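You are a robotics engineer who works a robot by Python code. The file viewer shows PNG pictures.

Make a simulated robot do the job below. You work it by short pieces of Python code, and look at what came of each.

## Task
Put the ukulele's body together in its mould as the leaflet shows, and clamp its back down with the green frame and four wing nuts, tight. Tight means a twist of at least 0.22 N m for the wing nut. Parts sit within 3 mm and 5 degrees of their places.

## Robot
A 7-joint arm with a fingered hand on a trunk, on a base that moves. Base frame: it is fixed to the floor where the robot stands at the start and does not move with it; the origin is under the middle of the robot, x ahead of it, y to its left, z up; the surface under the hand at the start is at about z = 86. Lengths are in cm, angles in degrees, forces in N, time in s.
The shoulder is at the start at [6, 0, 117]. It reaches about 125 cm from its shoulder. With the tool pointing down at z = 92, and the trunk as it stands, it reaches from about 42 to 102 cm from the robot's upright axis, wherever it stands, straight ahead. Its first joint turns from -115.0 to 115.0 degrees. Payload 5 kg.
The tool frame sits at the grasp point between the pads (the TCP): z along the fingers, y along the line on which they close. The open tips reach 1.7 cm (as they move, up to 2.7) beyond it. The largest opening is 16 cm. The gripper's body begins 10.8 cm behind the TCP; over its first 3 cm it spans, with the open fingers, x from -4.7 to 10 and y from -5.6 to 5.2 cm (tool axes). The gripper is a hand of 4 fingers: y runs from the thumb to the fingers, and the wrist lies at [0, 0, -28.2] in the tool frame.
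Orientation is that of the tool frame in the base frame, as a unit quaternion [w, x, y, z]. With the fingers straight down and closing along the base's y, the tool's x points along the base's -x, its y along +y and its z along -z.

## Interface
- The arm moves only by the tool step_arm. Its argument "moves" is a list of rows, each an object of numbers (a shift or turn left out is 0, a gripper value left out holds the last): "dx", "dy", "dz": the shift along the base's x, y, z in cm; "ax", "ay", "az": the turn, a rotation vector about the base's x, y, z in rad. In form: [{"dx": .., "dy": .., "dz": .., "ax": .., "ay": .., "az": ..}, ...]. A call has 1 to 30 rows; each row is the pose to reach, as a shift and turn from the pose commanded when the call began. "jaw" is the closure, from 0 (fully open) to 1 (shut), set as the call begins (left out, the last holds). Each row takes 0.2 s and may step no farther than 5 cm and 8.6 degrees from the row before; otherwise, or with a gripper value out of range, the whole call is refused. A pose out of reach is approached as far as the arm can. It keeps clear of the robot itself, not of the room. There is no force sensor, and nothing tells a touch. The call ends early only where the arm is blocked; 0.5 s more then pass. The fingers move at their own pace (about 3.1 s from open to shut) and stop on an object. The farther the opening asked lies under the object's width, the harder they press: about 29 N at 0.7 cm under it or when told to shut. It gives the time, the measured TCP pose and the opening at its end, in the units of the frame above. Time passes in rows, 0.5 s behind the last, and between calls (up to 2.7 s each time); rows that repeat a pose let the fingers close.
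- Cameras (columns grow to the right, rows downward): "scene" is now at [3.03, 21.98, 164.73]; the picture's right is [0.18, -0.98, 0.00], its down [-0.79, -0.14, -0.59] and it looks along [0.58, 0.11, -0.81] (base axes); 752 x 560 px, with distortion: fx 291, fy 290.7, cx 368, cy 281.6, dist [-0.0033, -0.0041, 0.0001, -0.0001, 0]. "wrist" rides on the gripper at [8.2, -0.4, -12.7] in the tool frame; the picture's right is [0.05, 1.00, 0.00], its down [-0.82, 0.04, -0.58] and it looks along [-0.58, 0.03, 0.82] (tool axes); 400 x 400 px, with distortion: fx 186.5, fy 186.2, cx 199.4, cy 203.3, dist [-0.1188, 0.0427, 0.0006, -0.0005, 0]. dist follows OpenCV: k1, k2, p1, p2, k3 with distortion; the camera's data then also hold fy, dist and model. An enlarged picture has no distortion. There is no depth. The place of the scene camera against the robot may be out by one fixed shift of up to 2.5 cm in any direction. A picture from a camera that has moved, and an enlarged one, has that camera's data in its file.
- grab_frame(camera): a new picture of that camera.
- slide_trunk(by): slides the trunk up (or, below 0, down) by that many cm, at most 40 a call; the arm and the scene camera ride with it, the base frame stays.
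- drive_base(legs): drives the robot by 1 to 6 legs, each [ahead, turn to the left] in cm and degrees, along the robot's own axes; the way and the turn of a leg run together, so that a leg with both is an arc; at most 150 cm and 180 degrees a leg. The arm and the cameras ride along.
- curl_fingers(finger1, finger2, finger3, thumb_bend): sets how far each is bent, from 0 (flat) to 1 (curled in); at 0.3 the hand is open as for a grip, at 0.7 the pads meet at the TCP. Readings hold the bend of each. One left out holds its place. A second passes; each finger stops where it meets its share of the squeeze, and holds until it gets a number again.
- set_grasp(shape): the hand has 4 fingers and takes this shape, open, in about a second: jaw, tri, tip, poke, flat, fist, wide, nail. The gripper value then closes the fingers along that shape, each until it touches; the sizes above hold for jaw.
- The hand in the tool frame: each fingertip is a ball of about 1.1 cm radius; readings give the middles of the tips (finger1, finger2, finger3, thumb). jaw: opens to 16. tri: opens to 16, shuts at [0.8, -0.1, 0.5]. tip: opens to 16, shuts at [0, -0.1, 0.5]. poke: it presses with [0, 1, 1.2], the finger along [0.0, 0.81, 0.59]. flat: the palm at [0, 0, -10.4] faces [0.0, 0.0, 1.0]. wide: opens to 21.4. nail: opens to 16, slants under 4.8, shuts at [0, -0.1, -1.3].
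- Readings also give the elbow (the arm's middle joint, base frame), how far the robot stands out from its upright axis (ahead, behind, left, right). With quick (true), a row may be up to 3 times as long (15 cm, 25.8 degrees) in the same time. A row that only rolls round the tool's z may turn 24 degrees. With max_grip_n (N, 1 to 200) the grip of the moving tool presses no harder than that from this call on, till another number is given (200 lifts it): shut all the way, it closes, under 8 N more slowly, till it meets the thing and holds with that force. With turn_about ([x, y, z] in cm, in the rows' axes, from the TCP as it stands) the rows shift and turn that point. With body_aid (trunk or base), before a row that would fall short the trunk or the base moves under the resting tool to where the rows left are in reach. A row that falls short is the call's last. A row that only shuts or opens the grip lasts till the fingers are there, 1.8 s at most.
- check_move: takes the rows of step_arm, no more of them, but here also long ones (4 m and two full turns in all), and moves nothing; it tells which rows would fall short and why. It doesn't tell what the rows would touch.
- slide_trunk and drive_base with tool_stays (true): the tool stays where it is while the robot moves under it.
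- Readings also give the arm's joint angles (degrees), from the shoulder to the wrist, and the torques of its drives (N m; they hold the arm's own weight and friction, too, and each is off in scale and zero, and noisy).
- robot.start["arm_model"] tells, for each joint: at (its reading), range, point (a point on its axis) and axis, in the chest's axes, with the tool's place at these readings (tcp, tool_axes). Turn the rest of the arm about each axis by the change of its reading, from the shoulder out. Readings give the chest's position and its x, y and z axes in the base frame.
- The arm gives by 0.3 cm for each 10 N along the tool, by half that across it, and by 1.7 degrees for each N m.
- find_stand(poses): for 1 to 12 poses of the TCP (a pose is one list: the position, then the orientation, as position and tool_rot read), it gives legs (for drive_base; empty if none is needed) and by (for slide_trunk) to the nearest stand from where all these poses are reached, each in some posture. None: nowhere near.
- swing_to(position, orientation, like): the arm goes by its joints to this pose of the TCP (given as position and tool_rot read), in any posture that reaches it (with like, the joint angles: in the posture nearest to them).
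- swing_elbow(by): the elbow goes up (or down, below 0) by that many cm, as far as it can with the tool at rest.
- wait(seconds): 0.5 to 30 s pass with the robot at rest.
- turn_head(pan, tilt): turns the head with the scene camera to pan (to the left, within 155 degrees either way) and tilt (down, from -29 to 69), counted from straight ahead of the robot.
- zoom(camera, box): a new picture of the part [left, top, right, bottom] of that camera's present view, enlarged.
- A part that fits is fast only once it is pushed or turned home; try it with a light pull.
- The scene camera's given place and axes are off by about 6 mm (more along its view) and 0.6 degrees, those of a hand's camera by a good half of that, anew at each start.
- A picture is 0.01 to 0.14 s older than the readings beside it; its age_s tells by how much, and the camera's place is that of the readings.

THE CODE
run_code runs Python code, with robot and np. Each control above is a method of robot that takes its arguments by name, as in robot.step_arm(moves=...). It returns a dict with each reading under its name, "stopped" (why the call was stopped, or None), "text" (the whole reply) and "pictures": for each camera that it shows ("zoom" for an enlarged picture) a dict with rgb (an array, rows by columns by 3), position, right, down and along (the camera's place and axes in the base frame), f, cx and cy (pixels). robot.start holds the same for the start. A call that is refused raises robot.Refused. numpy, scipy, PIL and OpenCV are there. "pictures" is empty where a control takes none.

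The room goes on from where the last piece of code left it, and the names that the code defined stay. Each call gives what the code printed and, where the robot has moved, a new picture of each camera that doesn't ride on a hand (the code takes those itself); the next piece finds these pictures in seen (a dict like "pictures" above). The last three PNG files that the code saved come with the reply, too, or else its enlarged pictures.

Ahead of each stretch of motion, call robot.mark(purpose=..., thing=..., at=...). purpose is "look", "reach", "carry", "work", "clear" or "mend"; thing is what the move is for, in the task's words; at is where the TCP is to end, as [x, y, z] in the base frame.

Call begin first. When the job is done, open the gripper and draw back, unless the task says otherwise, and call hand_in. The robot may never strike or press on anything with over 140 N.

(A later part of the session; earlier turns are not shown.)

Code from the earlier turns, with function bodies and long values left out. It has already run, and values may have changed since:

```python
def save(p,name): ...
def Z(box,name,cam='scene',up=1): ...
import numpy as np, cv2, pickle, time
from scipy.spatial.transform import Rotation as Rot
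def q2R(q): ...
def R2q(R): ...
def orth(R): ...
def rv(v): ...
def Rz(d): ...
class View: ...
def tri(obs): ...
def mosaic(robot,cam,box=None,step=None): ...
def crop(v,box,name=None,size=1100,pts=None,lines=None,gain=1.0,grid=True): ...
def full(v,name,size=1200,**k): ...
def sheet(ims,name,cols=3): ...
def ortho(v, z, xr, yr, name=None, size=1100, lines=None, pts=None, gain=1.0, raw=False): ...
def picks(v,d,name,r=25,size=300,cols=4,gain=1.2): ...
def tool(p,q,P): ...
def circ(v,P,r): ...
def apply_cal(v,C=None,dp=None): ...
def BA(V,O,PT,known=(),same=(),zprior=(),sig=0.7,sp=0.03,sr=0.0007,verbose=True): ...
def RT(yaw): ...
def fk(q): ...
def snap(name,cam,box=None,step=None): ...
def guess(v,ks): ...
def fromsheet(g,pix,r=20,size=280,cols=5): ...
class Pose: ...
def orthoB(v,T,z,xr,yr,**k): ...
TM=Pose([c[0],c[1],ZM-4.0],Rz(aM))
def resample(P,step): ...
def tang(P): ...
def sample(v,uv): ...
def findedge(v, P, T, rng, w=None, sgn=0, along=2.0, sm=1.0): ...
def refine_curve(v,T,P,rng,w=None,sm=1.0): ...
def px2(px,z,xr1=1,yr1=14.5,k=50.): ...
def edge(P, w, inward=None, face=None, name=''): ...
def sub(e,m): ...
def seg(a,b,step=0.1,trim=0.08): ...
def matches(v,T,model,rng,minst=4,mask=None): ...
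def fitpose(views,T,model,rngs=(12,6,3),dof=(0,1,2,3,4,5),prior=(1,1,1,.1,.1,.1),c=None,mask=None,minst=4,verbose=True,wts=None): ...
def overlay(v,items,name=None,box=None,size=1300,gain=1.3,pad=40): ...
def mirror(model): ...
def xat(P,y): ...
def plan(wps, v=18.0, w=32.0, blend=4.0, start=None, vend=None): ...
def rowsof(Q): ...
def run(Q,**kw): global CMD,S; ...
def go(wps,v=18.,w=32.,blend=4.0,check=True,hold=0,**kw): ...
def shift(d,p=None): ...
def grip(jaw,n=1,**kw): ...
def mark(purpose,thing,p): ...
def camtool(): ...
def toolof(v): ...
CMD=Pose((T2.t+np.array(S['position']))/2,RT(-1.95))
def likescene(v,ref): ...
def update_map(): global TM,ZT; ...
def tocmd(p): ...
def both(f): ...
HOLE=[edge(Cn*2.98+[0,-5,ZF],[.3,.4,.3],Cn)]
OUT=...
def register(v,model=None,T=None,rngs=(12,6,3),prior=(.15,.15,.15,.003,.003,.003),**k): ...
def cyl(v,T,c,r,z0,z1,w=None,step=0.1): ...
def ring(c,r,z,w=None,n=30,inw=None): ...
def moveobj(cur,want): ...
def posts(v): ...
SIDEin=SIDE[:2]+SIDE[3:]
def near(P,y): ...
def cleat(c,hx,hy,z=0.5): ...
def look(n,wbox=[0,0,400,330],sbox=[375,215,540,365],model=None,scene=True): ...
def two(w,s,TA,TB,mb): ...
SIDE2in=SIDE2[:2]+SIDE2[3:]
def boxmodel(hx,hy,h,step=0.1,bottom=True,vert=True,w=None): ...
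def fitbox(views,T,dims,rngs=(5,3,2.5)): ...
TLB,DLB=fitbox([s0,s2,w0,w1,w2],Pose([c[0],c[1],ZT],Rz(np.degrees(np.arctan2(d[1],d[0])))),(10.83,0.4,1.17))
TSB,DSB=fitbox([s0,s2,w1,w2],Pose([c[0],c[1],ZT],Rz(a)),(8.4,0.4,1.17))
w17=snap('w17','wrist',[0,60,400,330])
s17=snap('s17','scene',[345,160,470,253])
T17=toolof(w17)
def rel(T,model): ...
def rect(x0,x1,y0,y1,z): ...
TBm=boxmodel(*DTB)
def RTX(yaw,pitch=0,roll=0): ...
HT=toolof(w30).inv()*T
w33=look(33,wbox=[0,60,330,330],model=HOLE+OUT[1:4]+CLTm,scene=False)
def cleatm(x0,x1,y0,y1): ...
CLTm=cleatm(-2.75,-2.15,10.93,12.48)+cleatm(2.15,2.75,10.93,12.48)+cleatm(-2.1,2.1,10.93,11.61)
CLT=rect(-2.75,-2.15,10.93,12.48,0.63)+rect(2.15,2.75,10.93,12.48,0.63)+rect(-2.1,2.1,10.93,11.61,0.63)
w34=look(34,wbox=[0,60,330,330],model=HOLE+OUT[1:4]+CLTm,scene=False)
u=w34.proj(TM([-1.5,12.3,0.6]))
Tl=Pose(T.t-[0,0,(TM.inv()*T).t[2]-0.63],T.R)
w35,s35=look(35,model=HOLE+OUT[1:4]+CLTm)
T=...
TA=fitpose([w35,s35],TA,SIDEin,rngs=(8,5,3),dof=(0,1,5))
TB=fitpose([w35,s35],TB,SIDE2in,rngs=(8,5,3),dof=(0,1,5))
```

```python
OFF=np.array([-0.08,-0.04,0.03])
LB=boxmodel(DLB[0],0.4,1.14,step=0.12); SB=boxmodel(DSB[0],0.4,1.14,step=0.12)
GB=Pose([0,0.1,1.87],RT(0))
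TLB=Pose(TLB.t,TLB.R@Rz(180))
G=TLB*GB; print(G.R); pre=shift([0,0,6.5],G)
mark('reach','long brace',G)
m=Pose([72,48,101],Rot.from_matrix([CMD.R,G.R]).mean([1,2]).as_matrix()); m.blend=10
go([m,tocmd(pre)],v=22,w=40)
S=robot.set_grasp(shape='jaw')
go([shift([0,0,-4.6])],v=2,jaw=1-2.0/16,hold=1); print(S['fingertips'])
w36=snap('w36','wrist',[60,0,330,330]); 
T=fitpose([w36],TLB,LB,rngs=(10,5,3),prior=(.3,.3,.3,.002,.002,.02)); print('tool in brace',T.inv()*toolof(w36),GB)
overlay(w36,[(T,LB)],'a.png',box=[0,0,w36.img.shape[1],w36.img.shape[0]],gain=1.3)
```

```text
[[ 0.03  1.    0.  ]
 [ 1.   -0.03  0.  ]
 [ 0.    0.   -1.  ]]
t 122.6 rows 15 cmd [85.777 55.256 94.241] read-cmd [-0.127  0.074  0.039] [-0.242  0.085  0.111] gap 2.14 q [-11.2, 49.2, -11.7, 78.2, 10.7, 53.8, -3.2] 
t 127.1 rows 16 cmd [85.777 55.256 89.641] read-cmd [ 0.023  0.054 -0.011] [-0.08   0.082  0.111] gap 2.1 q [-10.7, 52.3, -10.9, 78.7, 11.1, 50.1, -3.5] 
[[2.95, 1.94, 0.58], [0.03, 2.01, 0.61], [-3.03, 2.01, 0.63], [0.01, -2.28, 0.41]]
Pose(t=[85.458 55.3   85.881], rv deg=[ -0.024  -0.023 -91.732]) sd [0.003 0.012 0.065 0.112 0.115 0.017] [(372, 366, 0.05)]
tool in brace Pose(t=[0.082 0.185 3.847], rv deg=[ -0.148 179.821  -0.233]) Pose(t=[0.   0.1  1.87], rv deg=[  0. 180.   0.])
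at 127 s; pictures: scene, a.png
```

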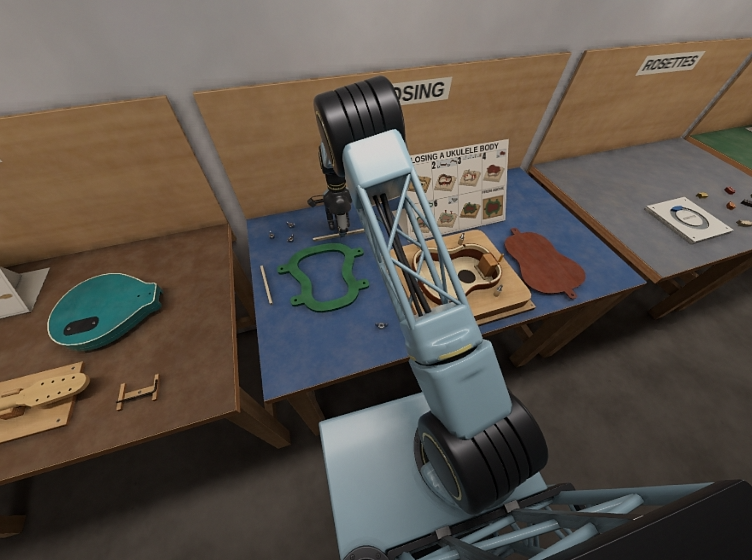

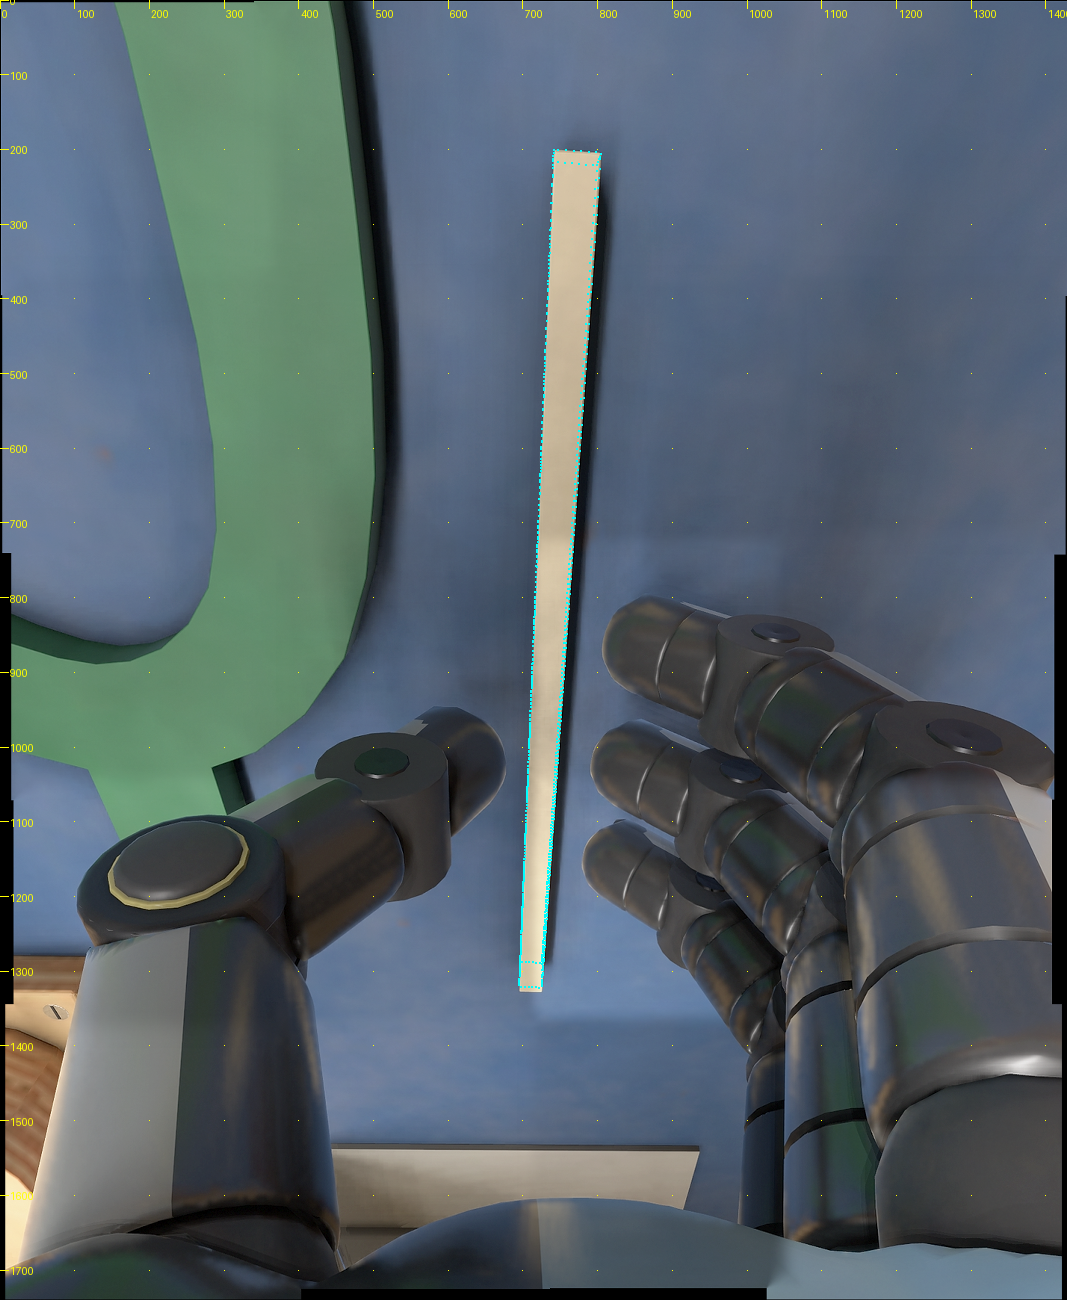

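```python
def barmodel(hx,hy=0.4,h=1.14):
    m=[]
    for s in (-1,1):
        m.append(edge(seg((-hx,s*hy,h),(hx,s*hy,h),0.2),None,name='top')); m.append(edge(seg((-hx,s*hy,0),(hx,s*hy,0),0.3),None,face=np.array([0,s,0.]),name='bot'))
        m.append(edge(seg((s*hx,-hy,h),(s*hx,hy,h),0.02),None,name='end')); m.append(edge(seg((s*hx,-hy,0),(s*hx,hy,0),0.04),None,face=np.array([s,0,0.]),name='bot'))
    return m
LB=barmodel(DLB[0]); SB=barmodel(DSB[0])
T=fitpose([w36],T,LB,rngs=(10,5,3),prior=(.3,.3,.3,.002,.002,.02)); r=T.inv()*toolof(w36); print('tool in brace',r)
d=T.R@np.array([0-r.t[0],0.1-r.t[1],1.87-r.t[2]]); print(d)
go([shift(d)],v=4,hold=1); print(S['fingertips'],S['joint torques'])
w37=snap('w37','wrist',[160,0,232,330])
T=fitpose([w37],T,LB,rngs=(10,5,3),prior=(.3,.3,.3,.002,.002,.02)); r=T.inv()*toolof(w37); print('tool in brace',r)
overlay(w37,[(T,LB)],'a.png',box=[0,0,w37.img.shape[1],w37.img.shape[0]],gain=1.3,size=1500)
```

```text
Pose(t=[85.454 55.279 86.031], rv deg=[ -0.075  -0.069 -91.733]) sd [0.003 0.004 0.019 0.111 0.114 0.023] [(282, 282, 0.13)]
tool in brace Pose(t=[0.065 0.189 3.697], rv deg=[ -0.15  179.882  -0.23 ])
[-0.087  0.064 -1.827]
t 128.2 rows 5 cmd [85.69  55.321 87.813] read-cmd [-0.07  -0.051  0.067] [-0.08   0.082  0.111] gap 2.11 q [-10.6, 53.5, -10.7, 78.8, 11.2, 48.8, -3.6] 
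[[2.97, 2.12, 0.58], [0.03, 2.01, 0.61], [-3.0, 2.08, 0.64], [0.01, -2.28, 0.41]] [-1.09, -44.8, -0.6, -11.11, -0.03, 0.25, 0.17]
Pose(t=[85.511 55.209 85.931], rv deg=[ -0.12   -0.109 -91.751]) sd [0.003 0.005 0.018 0.108 0.114 0.021] [(282, 282, 0.14)]
tool in brace Pose(t=[0.02  0.106 1.951], rv deg=[   0.147 -179.94     0.093])
at 128 s; pictures: scene, a.png
```

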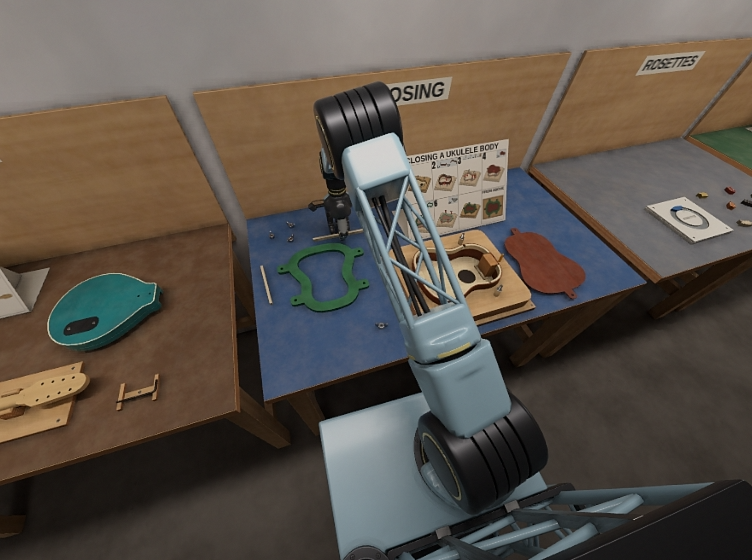

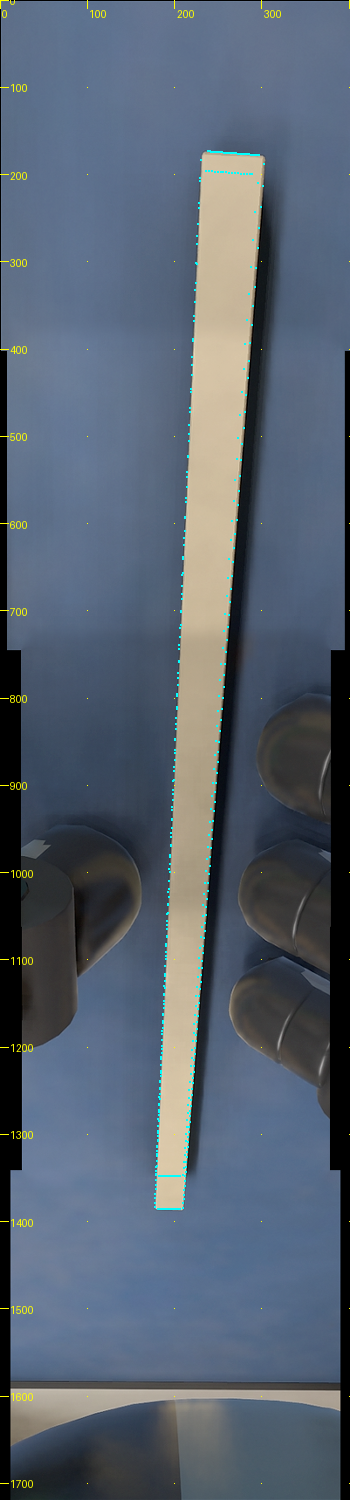

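```python
grip(1.0,n=8,max_grip_n=7)
mark('carry','long brace',TM([0,6.66,7.3]))
go([shift([0,0,1.5])],v=4,hold=1); print(S['fingertips'])
w38=snap('w38','wrist',[160,0,232,330])
T=fitpose([w38],toolof(w38)*r.inv(),LB,rngs=(10,5,3),prior=(.3,.3,.3,.05,.02,.02)); HL=toolof(w38).inv()*T; print('tool in brace',HL.inv())
overlay(w38,[(T,LB)],'a.png',box=[0,0,w38.img.shape[1],w38.img.shape[0]],gain=1.3,size=1500)
```

```text
t 130.6 rows 8 cmd [85.69  55.321 87.813] read-cmd [-0.08  -0.041  0.097] [-0.242  0.085  0.111] gap 0.36 q [-10.6, 53.5, -10.7, 78.8, 11.2, 48.8, -3.6] 
tips [[2.96, 1.24, 0.6], [0.04, 1.07, 0.63], [-2.98, 1.17, 0.56], [-0.04, -1.54, 0.36]] bend [0.69, 0.7, 0.7, 0.69]
t 131.5 rows 4 cmd [85.69  55.321 89.313] read-cmd [-0.15   0.059  0.007] [-0.08   0.082  0.111] gap 0.36 q [-10.7, 52.3, -10.8, 79.1, 11.0, 49.7, -3.5] 
[[2.96, 1.24, 0.6], [0.04, 1.07, 0.63], [-2.98, 1.17, 0.56], [-0.04, -1.54, 0.36]]
Pose(t=[85.394 55.236 87.437], rv deg=[ -0.344  -0.468 -92.9  ]) sd [0.021 0.013 0.049 0.341 1.025 0.025] [(264, 257, 0.11)]
tool in brace Pose(t=[0.04  0.192 2.064], rv deg=[   1.916 -179.634    0.248])
at 132 s; pictures: scene, a.png
```

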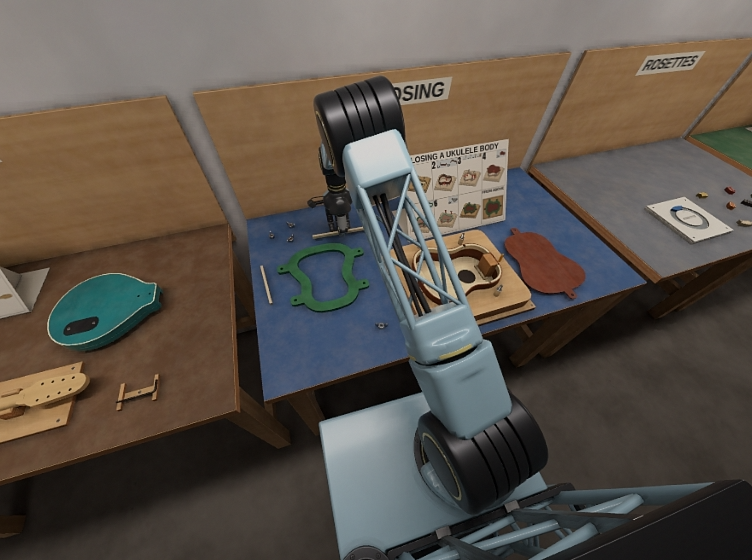

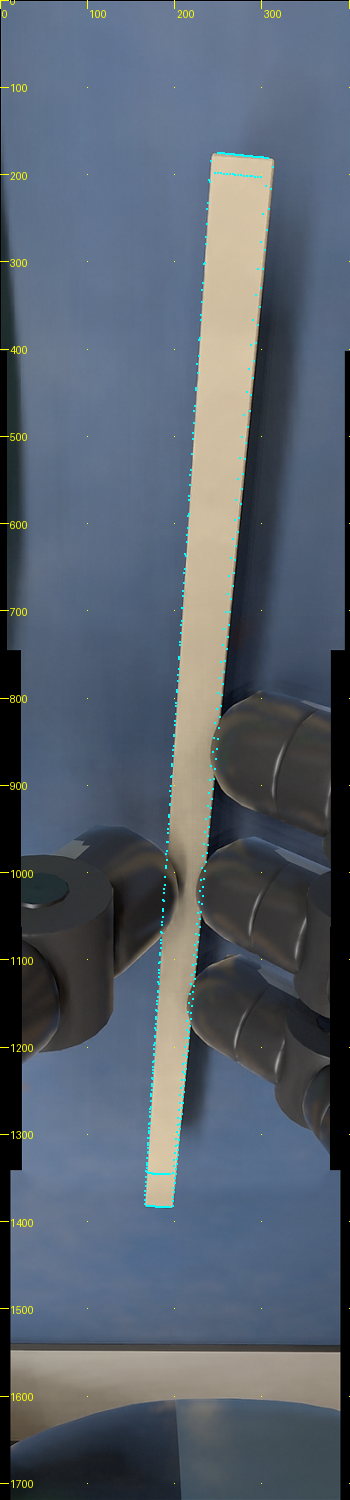

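```python
HL=Pose(HL.t,HL.R)
want=TM*Pose([0,6.57,7.1],np.eye(3)); tgt=want*HL.inv()
a=shift([-1,-0.5,100.5-CMD.t[2]]); a.blend=6
m=Pose([68,43,100.5],Rot.from_matrix([CMD.R,tgt.R]).mean([2,3]).as_matrix()); m.blend=8
b=shift([0,0,3.6],tgt); b.blend=2
OFF=np.array([-0.12,-0.03,0.02])
go([a,m,tocmd(b),tocmd(tgt)],v=16,w=36,hold=2)
SAB=rel(TA,SIDEin)+rel(TB,SIDE2in)
w39,s39=look(39,model=HOLE+OUT[1:4]+CLTm+SAB)
T=fitpose([w39],toolof(w39)*HL,LB,rngs=(8,5,3),prior=(.2,.2,.2,.01,.02,.02)); print('brace',TM.inv()*T)
T=fitpose([w39,s39],T,LB,rngs=(5,3),prior=(.2,.2,.2,.01,.02,.02)); print('brace',TM.inv()*T)
overlay(w39,[(T,LB),(TM,CLT+posts(w39)),(TA,SIDEin),(TB,SIDE2in)],'a.png',size=1500,gain=1.3); overlay(s39,[(T,LB),(TA,SIDEin),(TB,SIDE2in)],'b.png',size=1200)
```

```text
t 136.2 rows 23 cmd [52.425 31.506 96.851] read-cmd [-0.145  0.014  0.089] [-0.187  0.101 -0.091] gap 0.34 q [26.9, 21.8, 5.5, 125.9, -4.5, 32.7, -111.4] 
Pose(t=[52.389 24.678 87.676], rv deg=[-0.02  -0.038  0.307]) sd [0.007 0.008 0.005 0.018 0.019 0.014] [(1022, 917, 0.29)]
  cam corr [-0.073  0.038  0.039] [ 0.02   0.038 -0.063]
  tool-cmd [-0.205 -0.04   0.132] [-0.099  0.004 -0.083]
Pose(t=[52.263 24.747 87.788], rv deg=[0.018 0.022 0.247]) sd [0.036 0.034 0.044 0.024 0.027 0.02 ] [(1129, 961, 0.24)]
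  cam corr [ 0.005 -0.005 -0.113] [-0.018 -0.022 -0.003]
Pose(t=[52.162 31.271 94.761], rv deg=[-0.077 -1.099 -0.005]) sd [0.018 0.012 0.062 0.556 0.435 0.031] [(257, 255, 0.23)]
brace Pose(t=[-0.105  6.558  7.054], rv deg=[-0.079 -1.098 -0.249])
Pose(t=[52.149 31.271 94.717], rv deg=[-0.141 -1.414 -0.021]) sd [0.005 0.011 0.015 0.546 0.11  0.028] [(257, 254, 0.25), (67, 28, 1.09)]
brace Pose(t=[-0.118  6.557  7.01 ], rv deg=[-0.144 -1.414 -0.265])
at 136 s; pictures: scene, a.png, b.png
```

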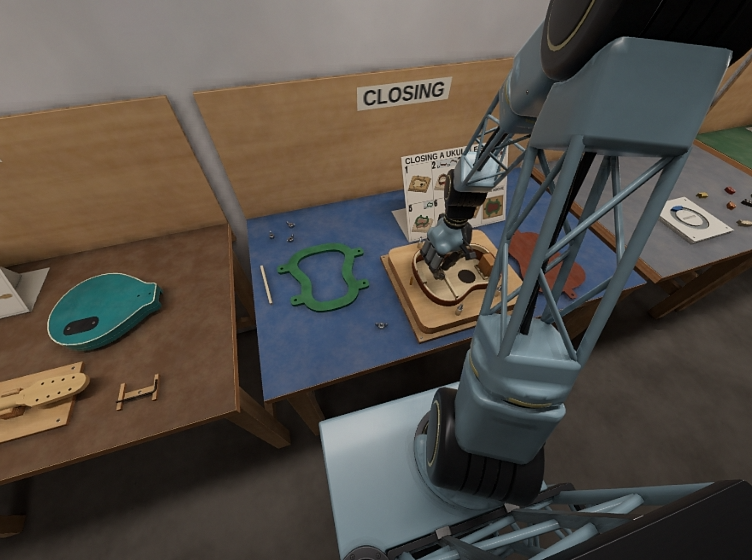

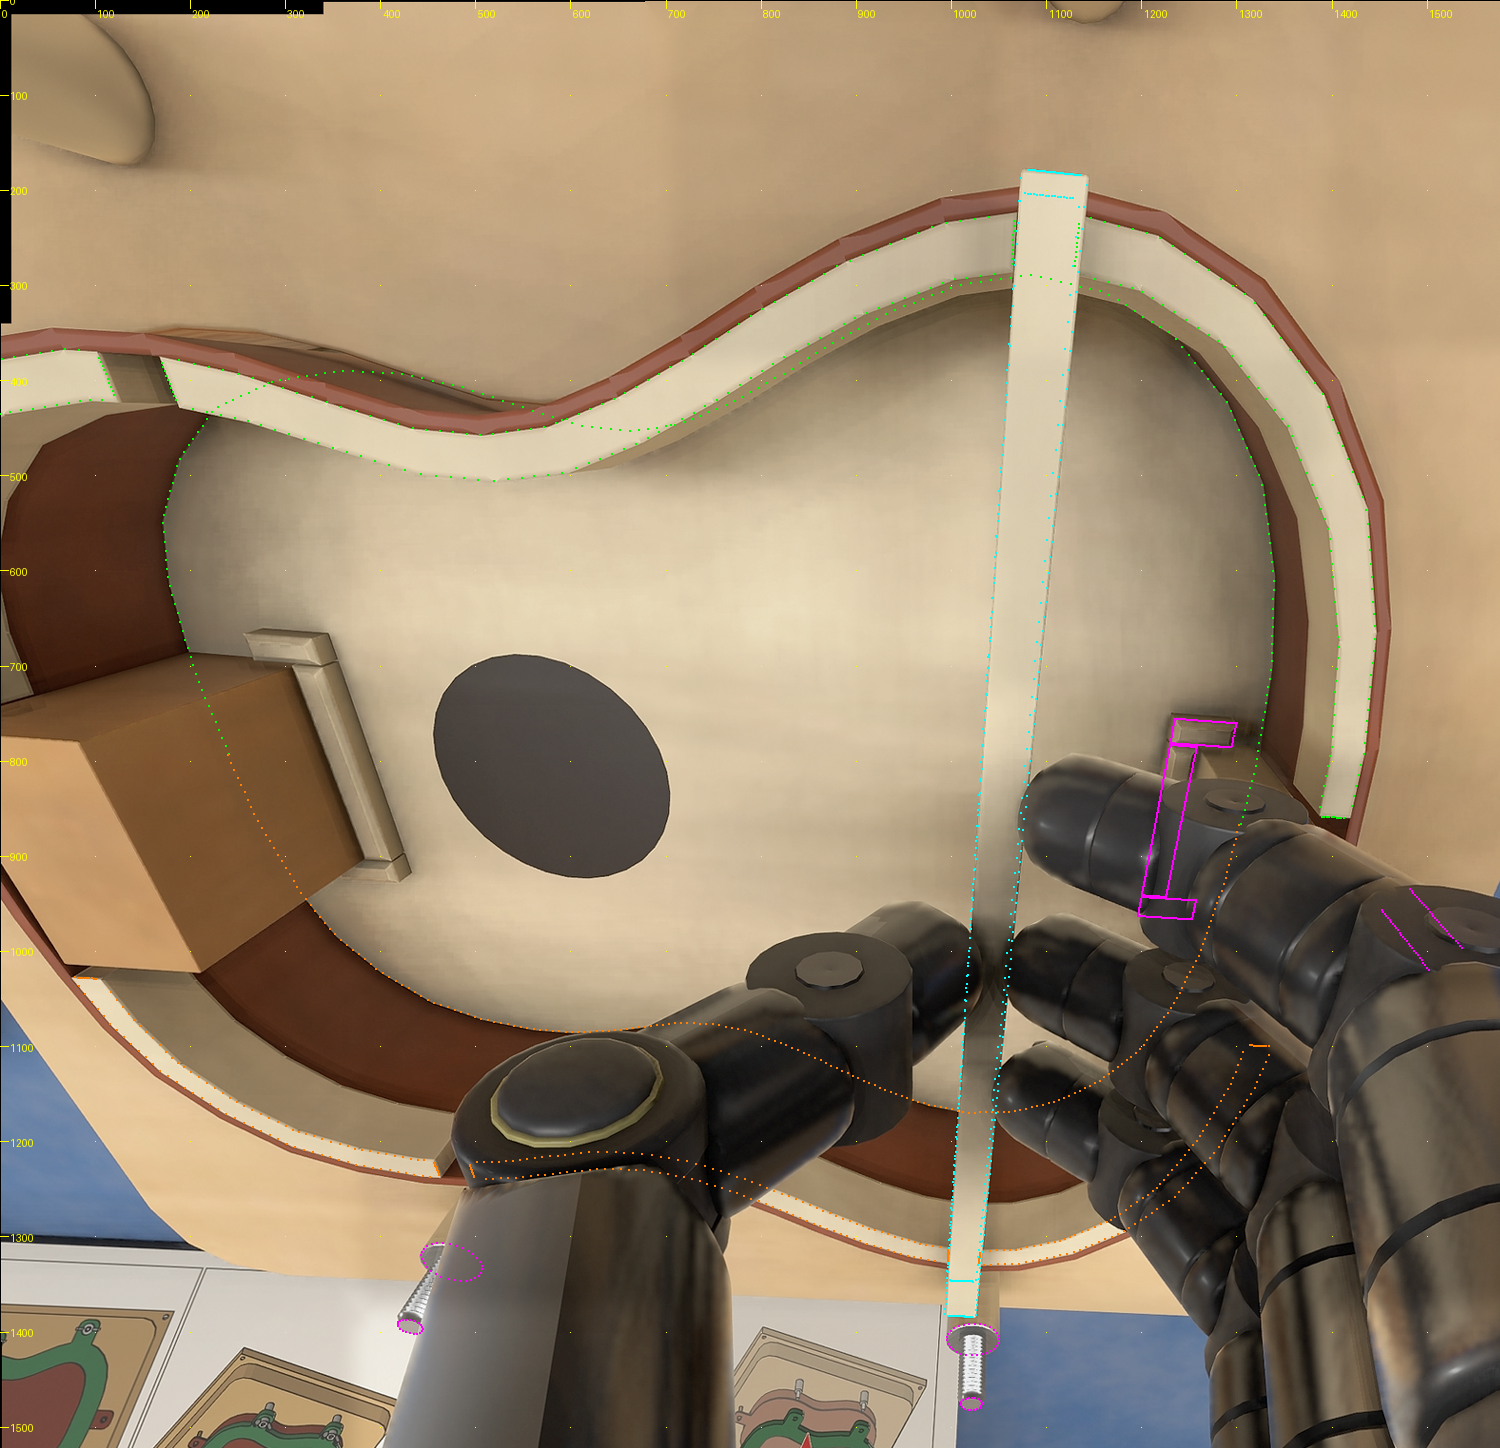

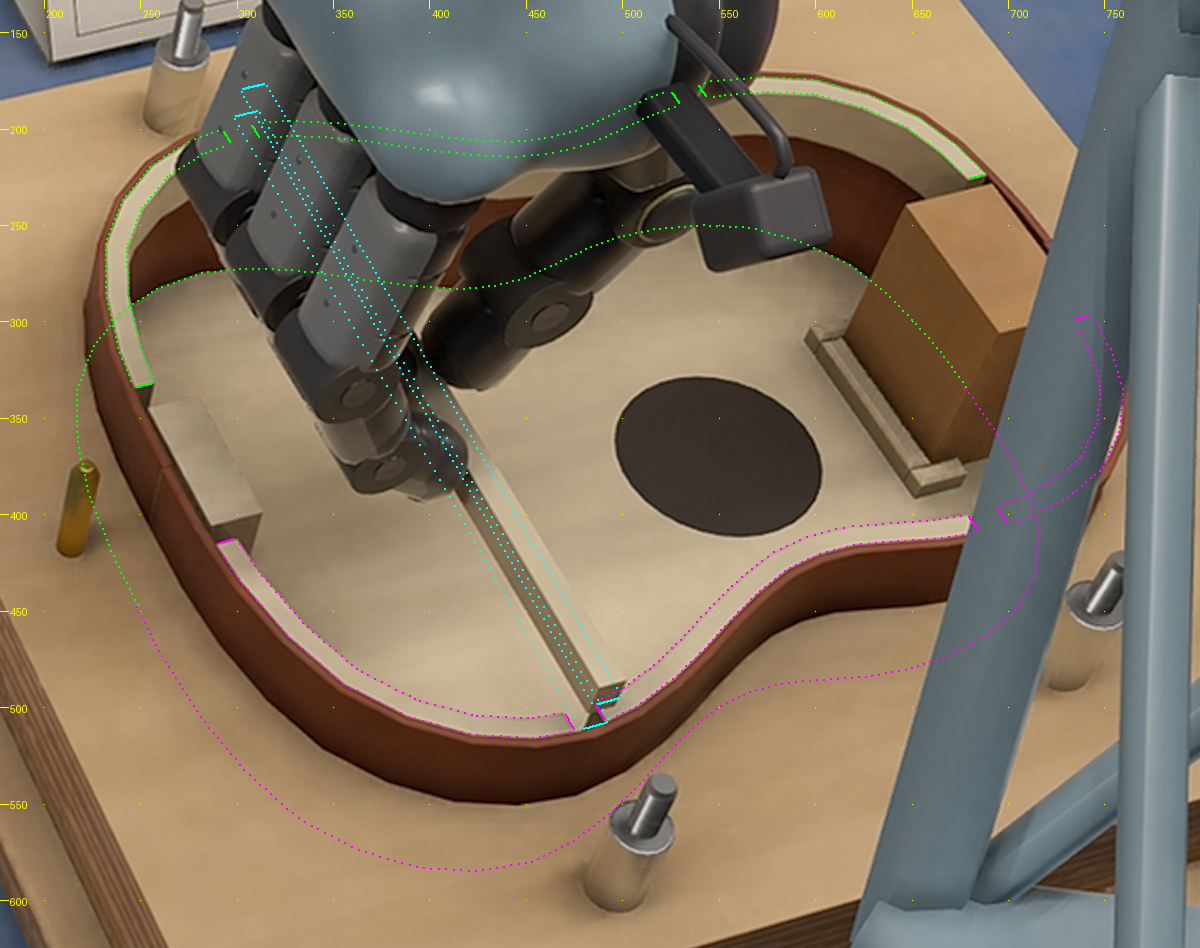

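```python
P,e=tri([(s39,(494,488.3)),(w39,(1109.5,181.5))]); print(TM.inv()(P),e)
T0=TM*Pose([-0.02,6.557,7.3],rv(np.radians([0,1.0,-0.25])))
T=fitpose([w39,s39],T0,LB,rngs=(10,6,3),prior=(.3,.3,.3,.02,.05,.02)); print('brace',TM.inv()*T); print('in hand',T.inv()*toolof(w39))
sheet([overlay(s39,[(T,LB),(TA,SIDEin)],box=[400,400,540,540],size=700),overlay(w39,[(T,LB),(TA,SIDEin)],box=[1000,150,1200,350],size=700),overlay(w39,[(T,LB),(TB,SIDE2in)],box=[940,1270,1080,1410],size=700)],'a.png',2)
```

```text
[-10.854   6.605   8.451] [0.007889831951652767, 0.007889831951654054]
Pose(t=[52.224 31.277 94.991], rv deg=[0.628 0.488 0.054]) sd [0.003 0.013 0.007 0.631 0.043 0.026] [(256, 207, 0.22), (195, 164, 0.24)]
brace Pose(t=[-0.043  6.563  7.284], rv deg=[ 0.63   0.487 -0.189])
in hand Pose(t=[-0.02  0.21  1.99], rv deg=[ -2.081 179.863  -1.399])
at 136 s; pictures: a.png
```

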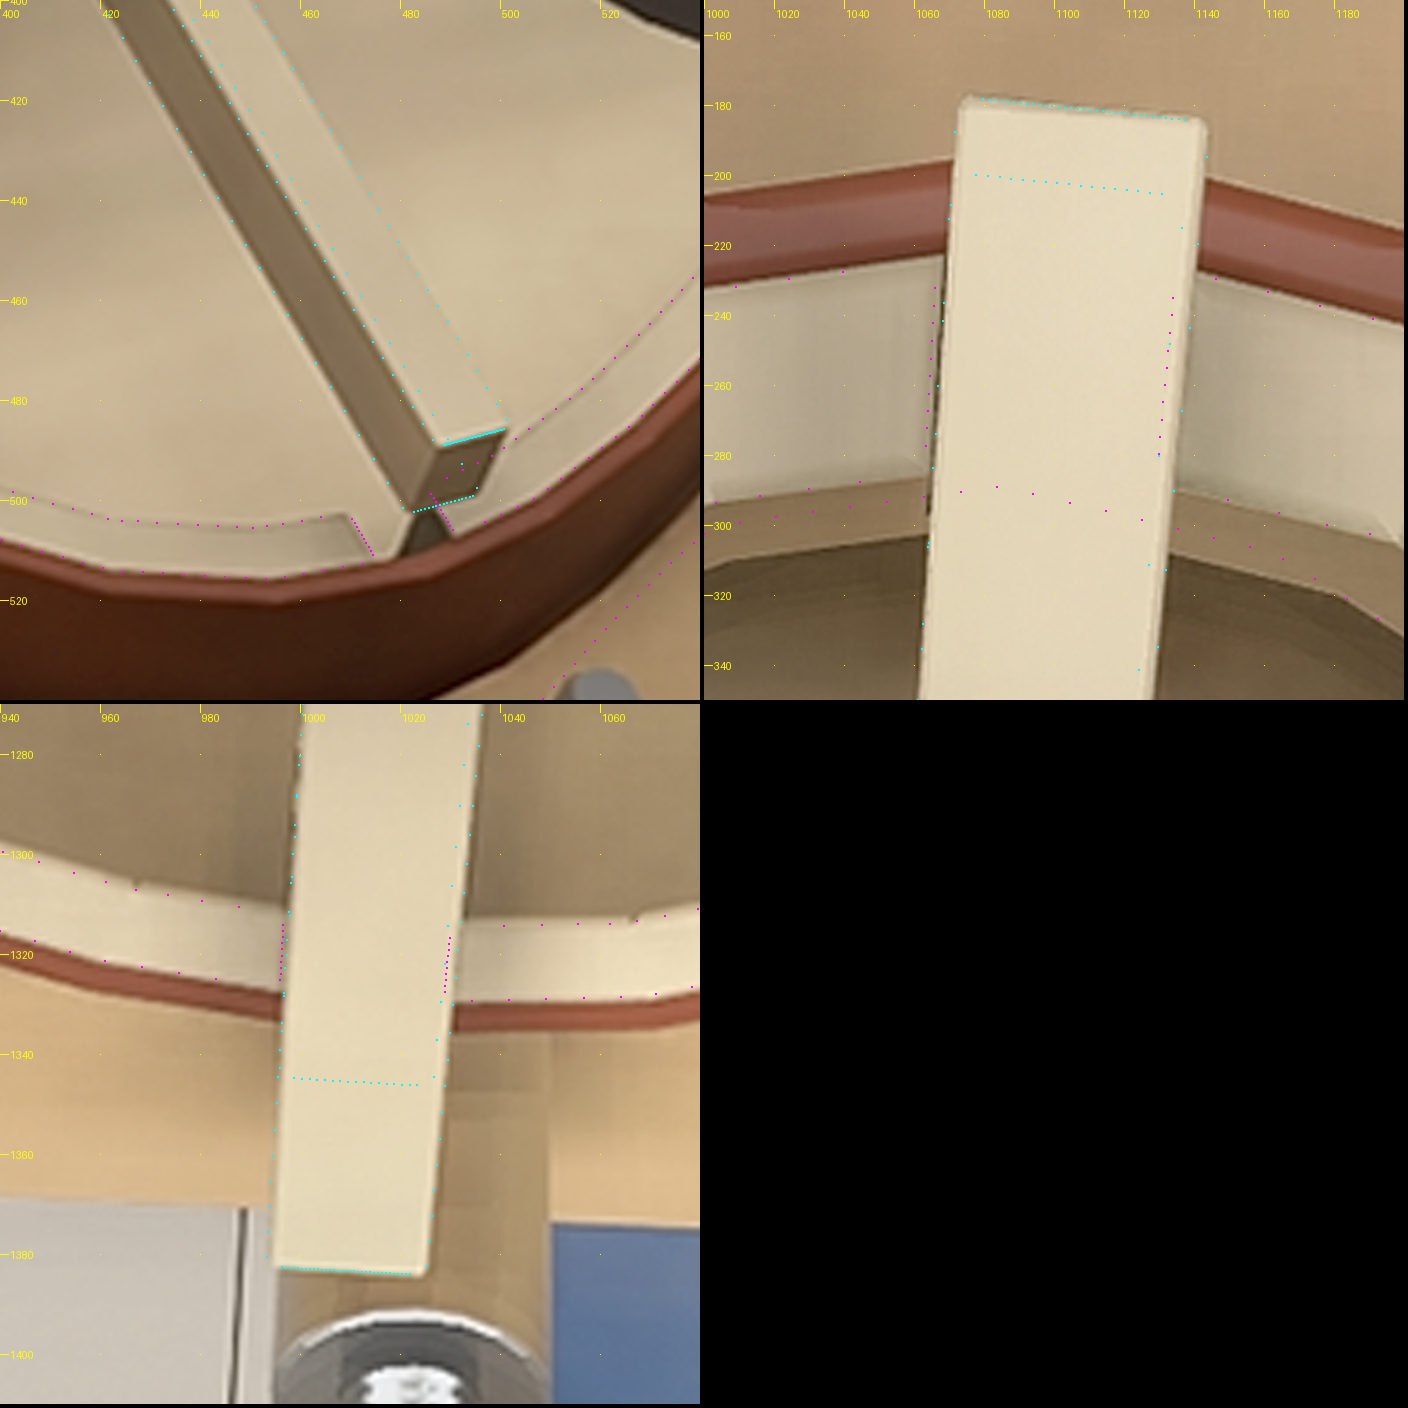

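```python
cur=T
def bp(X,Y,z,pitch,yaw,roll=0): return TM*Pose([X,Y,z],Rz(yaw)@rv(np.radians([roll,pitch,0])))
a=moveobj(cur,bp(0.28,6.577,7.1,-2.6,-0.17,0.4)); a.blend=0.15
b=moveobj(cur,bp(0.28,6.577,6.55,-2.6,-0.17,0.4))
go([a,b],v=1.5,w=5,hold=2)
def lookbar(n,model,want,ws=True):
    w,s=look(n,model=HOLE+OUT[1:4]+CLTm+SAB)
    T=fitpose([w,s],want,model,rngs=(10,6,3),prior=(.3,.3,.3,.01,.03,.02)); r=TM.inv()*T; hx=abs(model[0]['P'][0,0])+0.08
    print('bar',r,'ends',r([[-hx,0,0],[hx,0,0]]),'in hand',T.inv()*toolof(w))
    un,uf=s.proj(T([-hx,0,0.5])),w.proj(T([hx,0,0.5])); uw=w.proj(T([-hx+0.5,0,0.5]))
    sheet([overlay(s,[(T,model),(TA,SIDEin)],box=[un[0]-60,un[1]-70,un[0]+60,un[1]+50],size=500),overlay(w,[(T,model),(TA,SIDEin)],box=[uw[0]-100,uw[1]-100,uw[0]+100,uw[1]+100],size=500),overlay(w,[(T,model),(TB,SIDE2in)],box=[uf[0]-70,uf[1]-70,uf[0]+70,uf[1]+70],size=500)],'a.png',3)
    return w,s,T
w40,s40,T=lookbar(40,LB,bp(0.28,6.577,6.55,-2.6,-0.17,0.4))
```

```text
t 138.3 rows 10 cmd [52.648 31.528 96.125] read-cmd [-0.118 -0.018  0.125] [-0.267  0.206  0.018] gap 0.0 q [27.9, 21.6, 6.1, 127.6, -3.7, 28.4, -112.5] 
Pose(t=[52.41  24.764 87.489], rv deg=[ 0.112 -0.091  0.299]) sd [0.006 0.007 0.005 0.017 0.018 0.014] [(971, 842, 0.32)]
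  cam corr [-0.076  0.     0.22 ] [-0.112  0.091 -0.056]
  tool-cmd [-0.202 -0.103  0.294] [-0.224  0.171 -0.05 ]
Pose(t=[52.266 24.77  87.781], rv deg=[0.025 0.035 0.27 ]) sd [0.036 0.033 0.042 0.023 0.026 0.02 ] [(1152, 999, 0.21)]
  cam corr [ 0.002 -0.    -0.123] [-0.025 -0.035 -0.027]
Pose(t=[52.563 31.293 94.341], rv deg=[ 0.128 -3.369 -1.096]) sd [0.006 0.013 0.014 0.549 0.094 0.059] [(102, 52, 0.99), (135, 59, 1.24)]
bar Pose(t=[0.296 6.578 6.634], rv deg=[ 0.121 -3.37  -1.34 ]) ends [[-10.499   6.832   5.999]
 [ 11.091   6.325   7.27 ]] in hand Pose(t=[0.002 0.136 2.081], rv deg=[   3.967 -179.144    1.106])
at 138 s; pictures: scene, a.png
```

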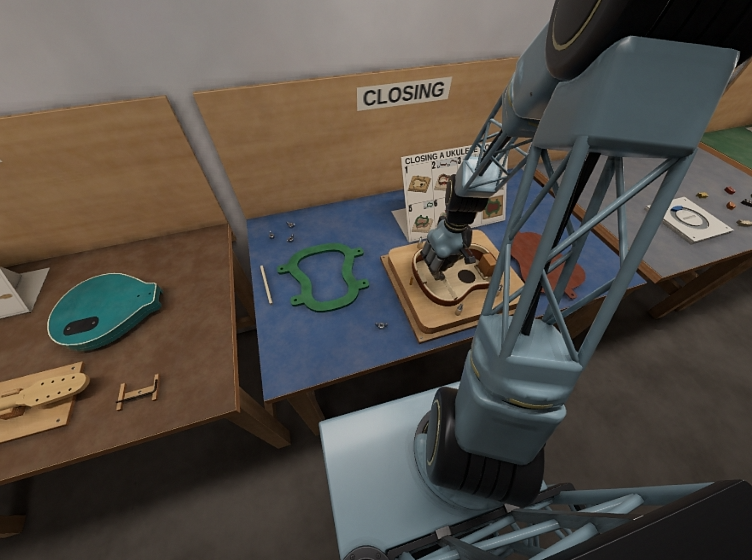

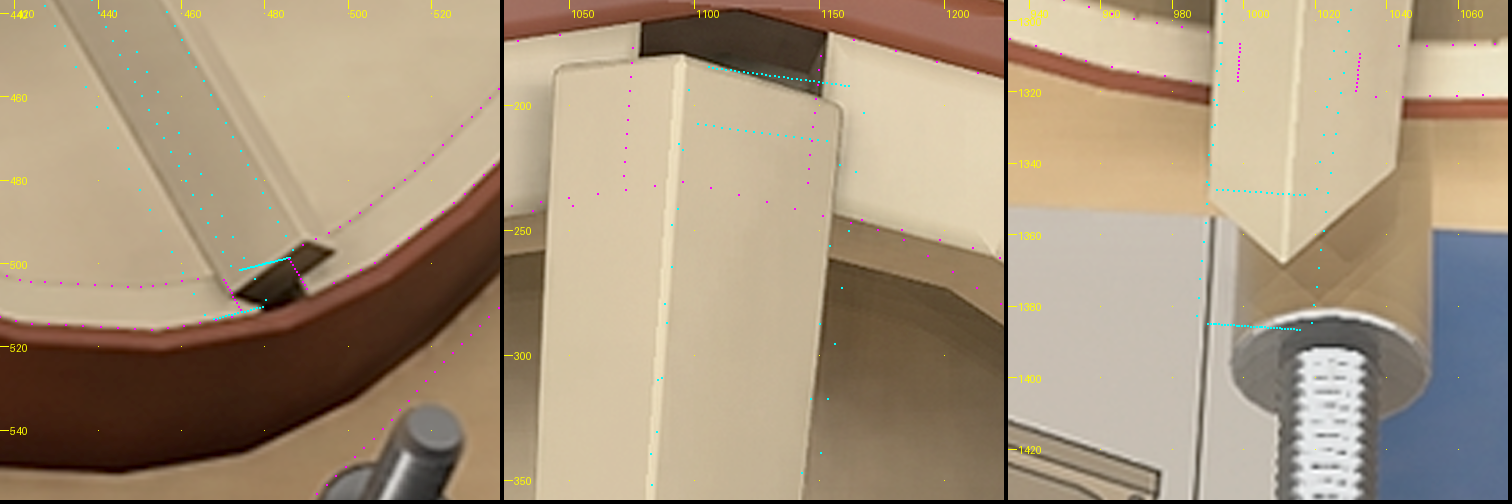

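```python
print(S['text'])
crop(w40,[700,100,1500,1450],'a.png',size=1500,gain=1.5); crop(s40,[200,120,620,560],'b.png',size=1200,gain=1.5)
```

```text
t: 138.3
position: [52.53, 31.51, 96.25]
tool_rot: [0.022, -0.013, 1.0, -0.006]
finger_gap: 0.0
shape: jaw
bend: [0.71, 0.71, 0.71, 0.71]
fingertips: [[3.07, 0.88, 0.48], [0.0, 0.68, 0.59], [-3.01, 0.66, 0.55], [-0.05, -1.07, 0.28]]
joint angles: [27.9, 21.6, 6.1, 127.6, -3.7, 28.4, -112.5]
joint torques: [-2.39, -25.89, 2.51, -7.43, 0.28, 0.5, 0.19]
elbow: [25.76, 41.69, 161.77]
joints allow a turn about the tool's z of: [350.0, -120.0]
trunk travel left (down, up): [-52.5, 46.5]
robot x, y, heading: [0.28, 52.64, -1.6]
stands out: [58.4, 31.0, 35.0, 35.0]
chest position: [0.09, 52.67, 116.99]
chest axes: [[0.9994, -0.0339, 0.0001], [0.0339, 0.9994, 0.0], [-0.0001, 0.0, 1.0]]
head pan, tilt: [-15.1, 52.9]
at 138 s; pictures: a.png, b.png
```

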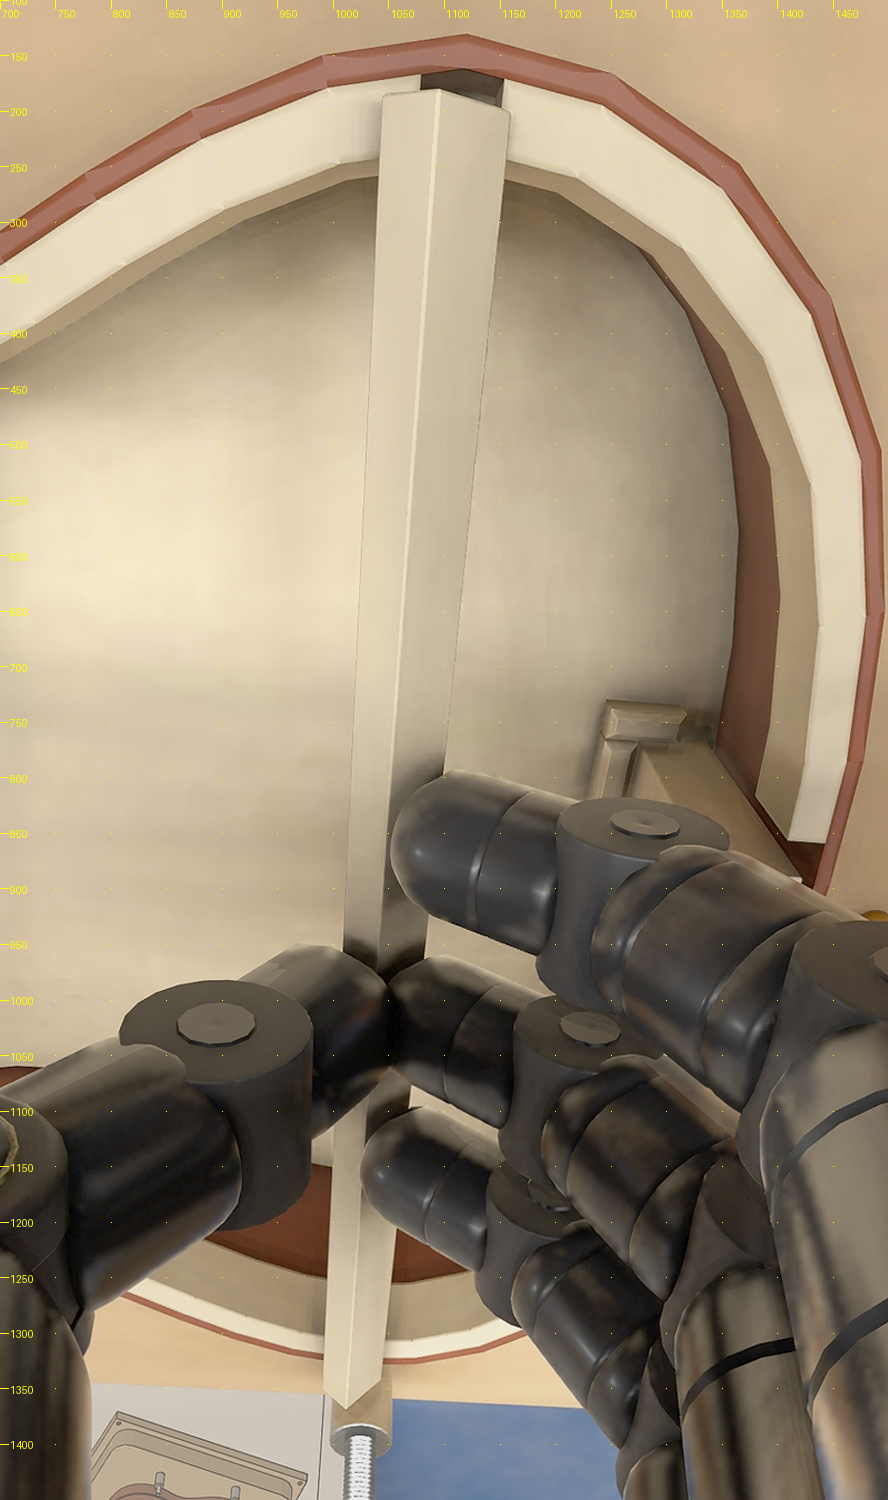

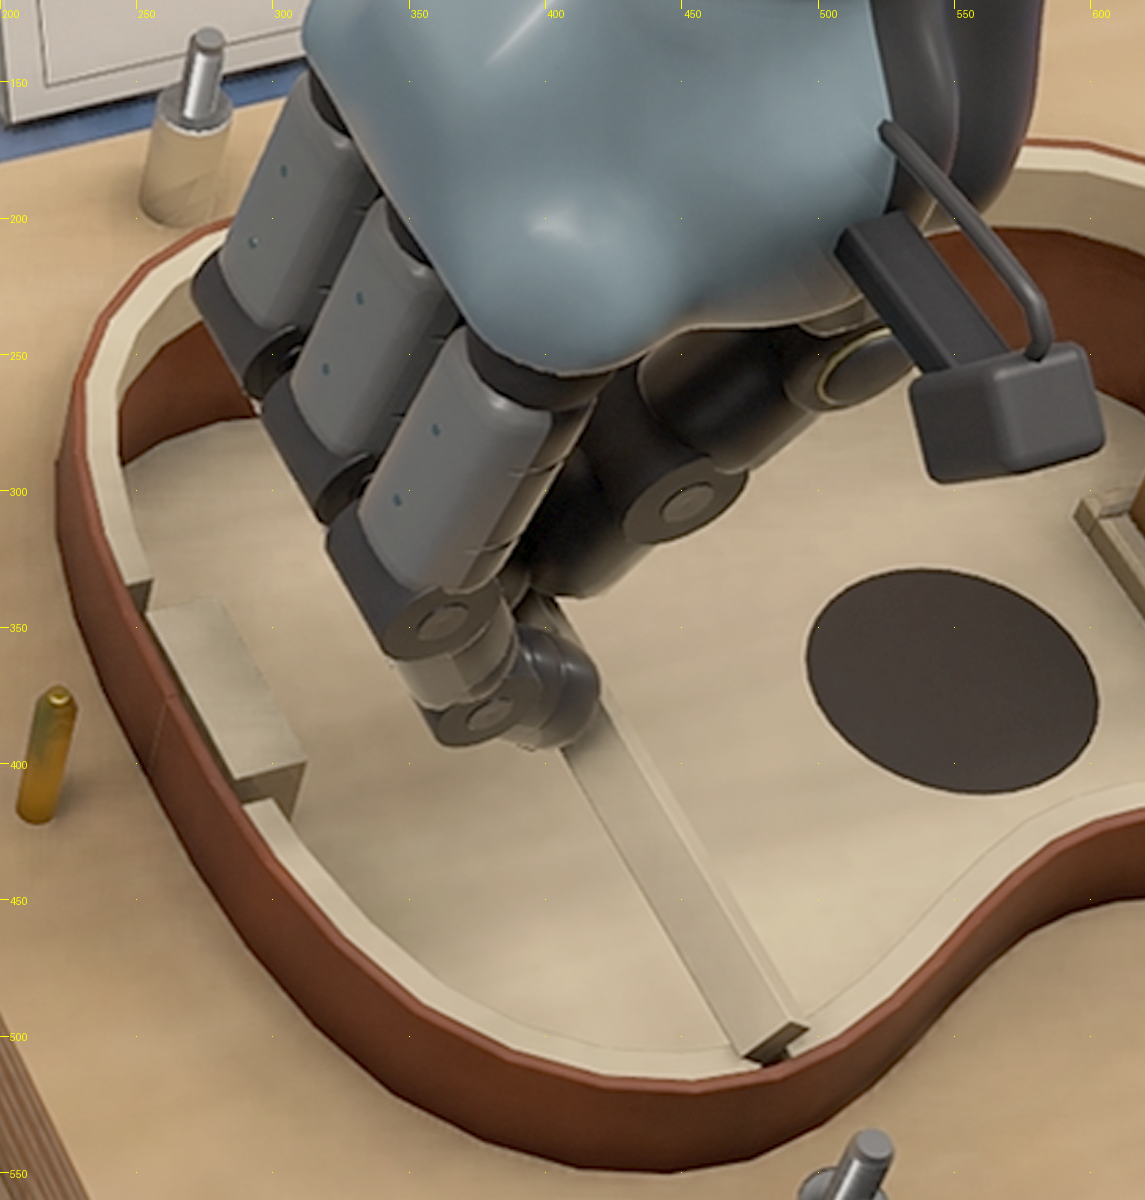

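```python
def barmodel4(hx,hy=0.4,h=1.14):
    m=[]; C=[(-hy,h,(0,-1,0),(0,0,1)),(hy,h,(0,1,0),(0,0,1)),(-hy,0,(0,-1,0),(0,0,-1)),(hy,0,(0,1,0),(0,0,-1))]
    for y,z,n1,n2 in C:
        for n in (n1,n2): m.append(edge(seg((-hx,y,z),(hx,y,z),0.35),None,face=np.array(n,float),name='l'))
    for s in (-1,1):
        for a,b,n in (((-hy,h),(hy,h),(0,0,1)),((-hy,0),(hy,0),(0,0,-1)),((-hy,0),(-hy,h),(0,-1,0)),((hy,0),(hy,h),(0,1,0))):
            for nn in (n,(s,0,0)): m.append(edge(seg((s*hx,)+a,(s*hx,)+b,0.04),None,face=np.array(nn,float),name='e'))
    return m
LB4=barmodel4(DLB[0]); SB4=barmodel4(DSB[0])
def bc(X,Y,zc,pitch,yaw,roll): 
    R=Rz(yaw)@rv(np.radians([0,pitch,0]))@rv(np.radians([roll,0,0])); return TM*Pose(np.array([X,Y,zc])-R@[0,0,0.57],R)
def showbar(T,hx):
    r=TM.inv()*T; print('bar centre',r([0,0,0.57]),'ypr',np.degrees(Rot.from_matrix(r.R).as_euler('ZYX')),'ends',r([[-hx,0,0.57],[hx,0,0.57]]).round(3).tolist())
T=fitpose([w40,s40],bc(0.25,6.57,6.95,-1.2,0,41),LB4,rngs=(14,8,5,3),prior=(.3,.3,.3,.1,.03,.02),c=(0,0,0.57)); showbar(T,10.82)
mark('mend','long brace',shift([0,0,1.6]))
go([shift([0,0,1.6])],v=2.5)
grip(1-3.2/16)
w41,s41=look(41,model=HOLE+OUT[1:4]+CLTm+SAB)
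T=fitpose([w41,s41],T,LB4,rngs=(14,8,5,3),prior=(.3,.3,.3,.1,.03,.02),c=(0,0,0.57)); showbar(T,10.82)
overlay(w41,[(T,LB4)],'a.png',size=1500,gain=1.3,pad=150); overlay(s41,[(T,LB4)],'b.png',size=900,gain=1.3)
for nm,a,b in [('finger joint',(223,374),(1412,755)),('thumb joint',(411,355),(665,711)),('thumb knuckle',(447,301),(383,884))]:
    P,e=tri([(s17,a),(w17,b)]); print(nm,T17.inv()(P),e)
```

```text
Pose(t=[52.53  31.649 94.249], rv deg=[42.479 -0.845  0.957]) sd [0.003 0.003 0.007 0.349 0.044 0.02 ] [(285, 275, 0.18), (263, 229, 0.27)]
bar centre [0.259 6.55  6.962] ypr [ 0.328 -1.109 42.475] ends [[-10.558, 6.488, 6.752], [11.077, 6.612, 7.171]]
t 140.0 rows 6 cmd [52.648 31.528 97.725] read-cmd [-0.228 -0.068  0.105] [-0.266  0.321 -0.097] gap 0.0 q [28.2, 20.2, 6.5, 127.2, -3.4, 30.3, -112.7] 
t 140.9 rows 1 cmd [52.648 31.528 97.725] read-cmd [-0.228 -0.078  0.095] [-0.266  0.321 -0.097] gap 3.2 q [28.2, 20.2, 6.5, 127.2, -3.4, 30.3, -112.7] 
tips [[2.96, 2.58, 0.54], [-0.02, 2.58, 0.62], [-2.91, 2.57, 0.79], [0.01, -2.86, 0.43]] bend [0.62, 0.62, 0.62, 0.62]
Pose(t=[52.401 24.774 87.663], rv deg=[ 0.08  -0.122  0.276]) sd [0.007 0.008 0.006 0.018 0.02  0.014] [(978, 886, 0.3)]
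  cam corr [-0.055 -0.023  0.054] [-0.08   0.122 -0.032]
  tool-cmd [-0.194 -0.077  0.074] [-0.145  0.273 -0.046]
Pose(t=[52.251 24.767 87.794], rv deg=[0.029 0.031 0.268]) sd [0.035 0.033 0.04  0.023 0.025 0.018] [(1184, 1039, 0.21)]
  cam corr [ 0.02   0.005 -0.136] [-0.029 -0.031 -0.024]
Pose(t=[52.53  31.684 94.349], rv deg=[56.595 -0.897  0.64 ]) sd [0.003 0.003 0.008 0.402 0.049 0.023] [(327, 306, 0.31), (261, 183, 0.39)]
bar centre [0.258 6.493 6.956] ypr [-0.111 -1.05  56.596] ends [[-10.56, 6.514, 6.758], [11.076, 6.472, 7.154]]
finger joint [ 1.065  5.322 -1.977] [0.00177062571305602, 0.0017706257130664653]
thumb joint [ 1.273 -5.657 -1.917] [0.0075133851847282804, 0.007513385184744452]
thumb knuckle [ 1.778 -7.019 -6.066] [0.04359955409283866, 0.043599554092836376]
at 141 s; pictures: scene, a.png, b.png
```

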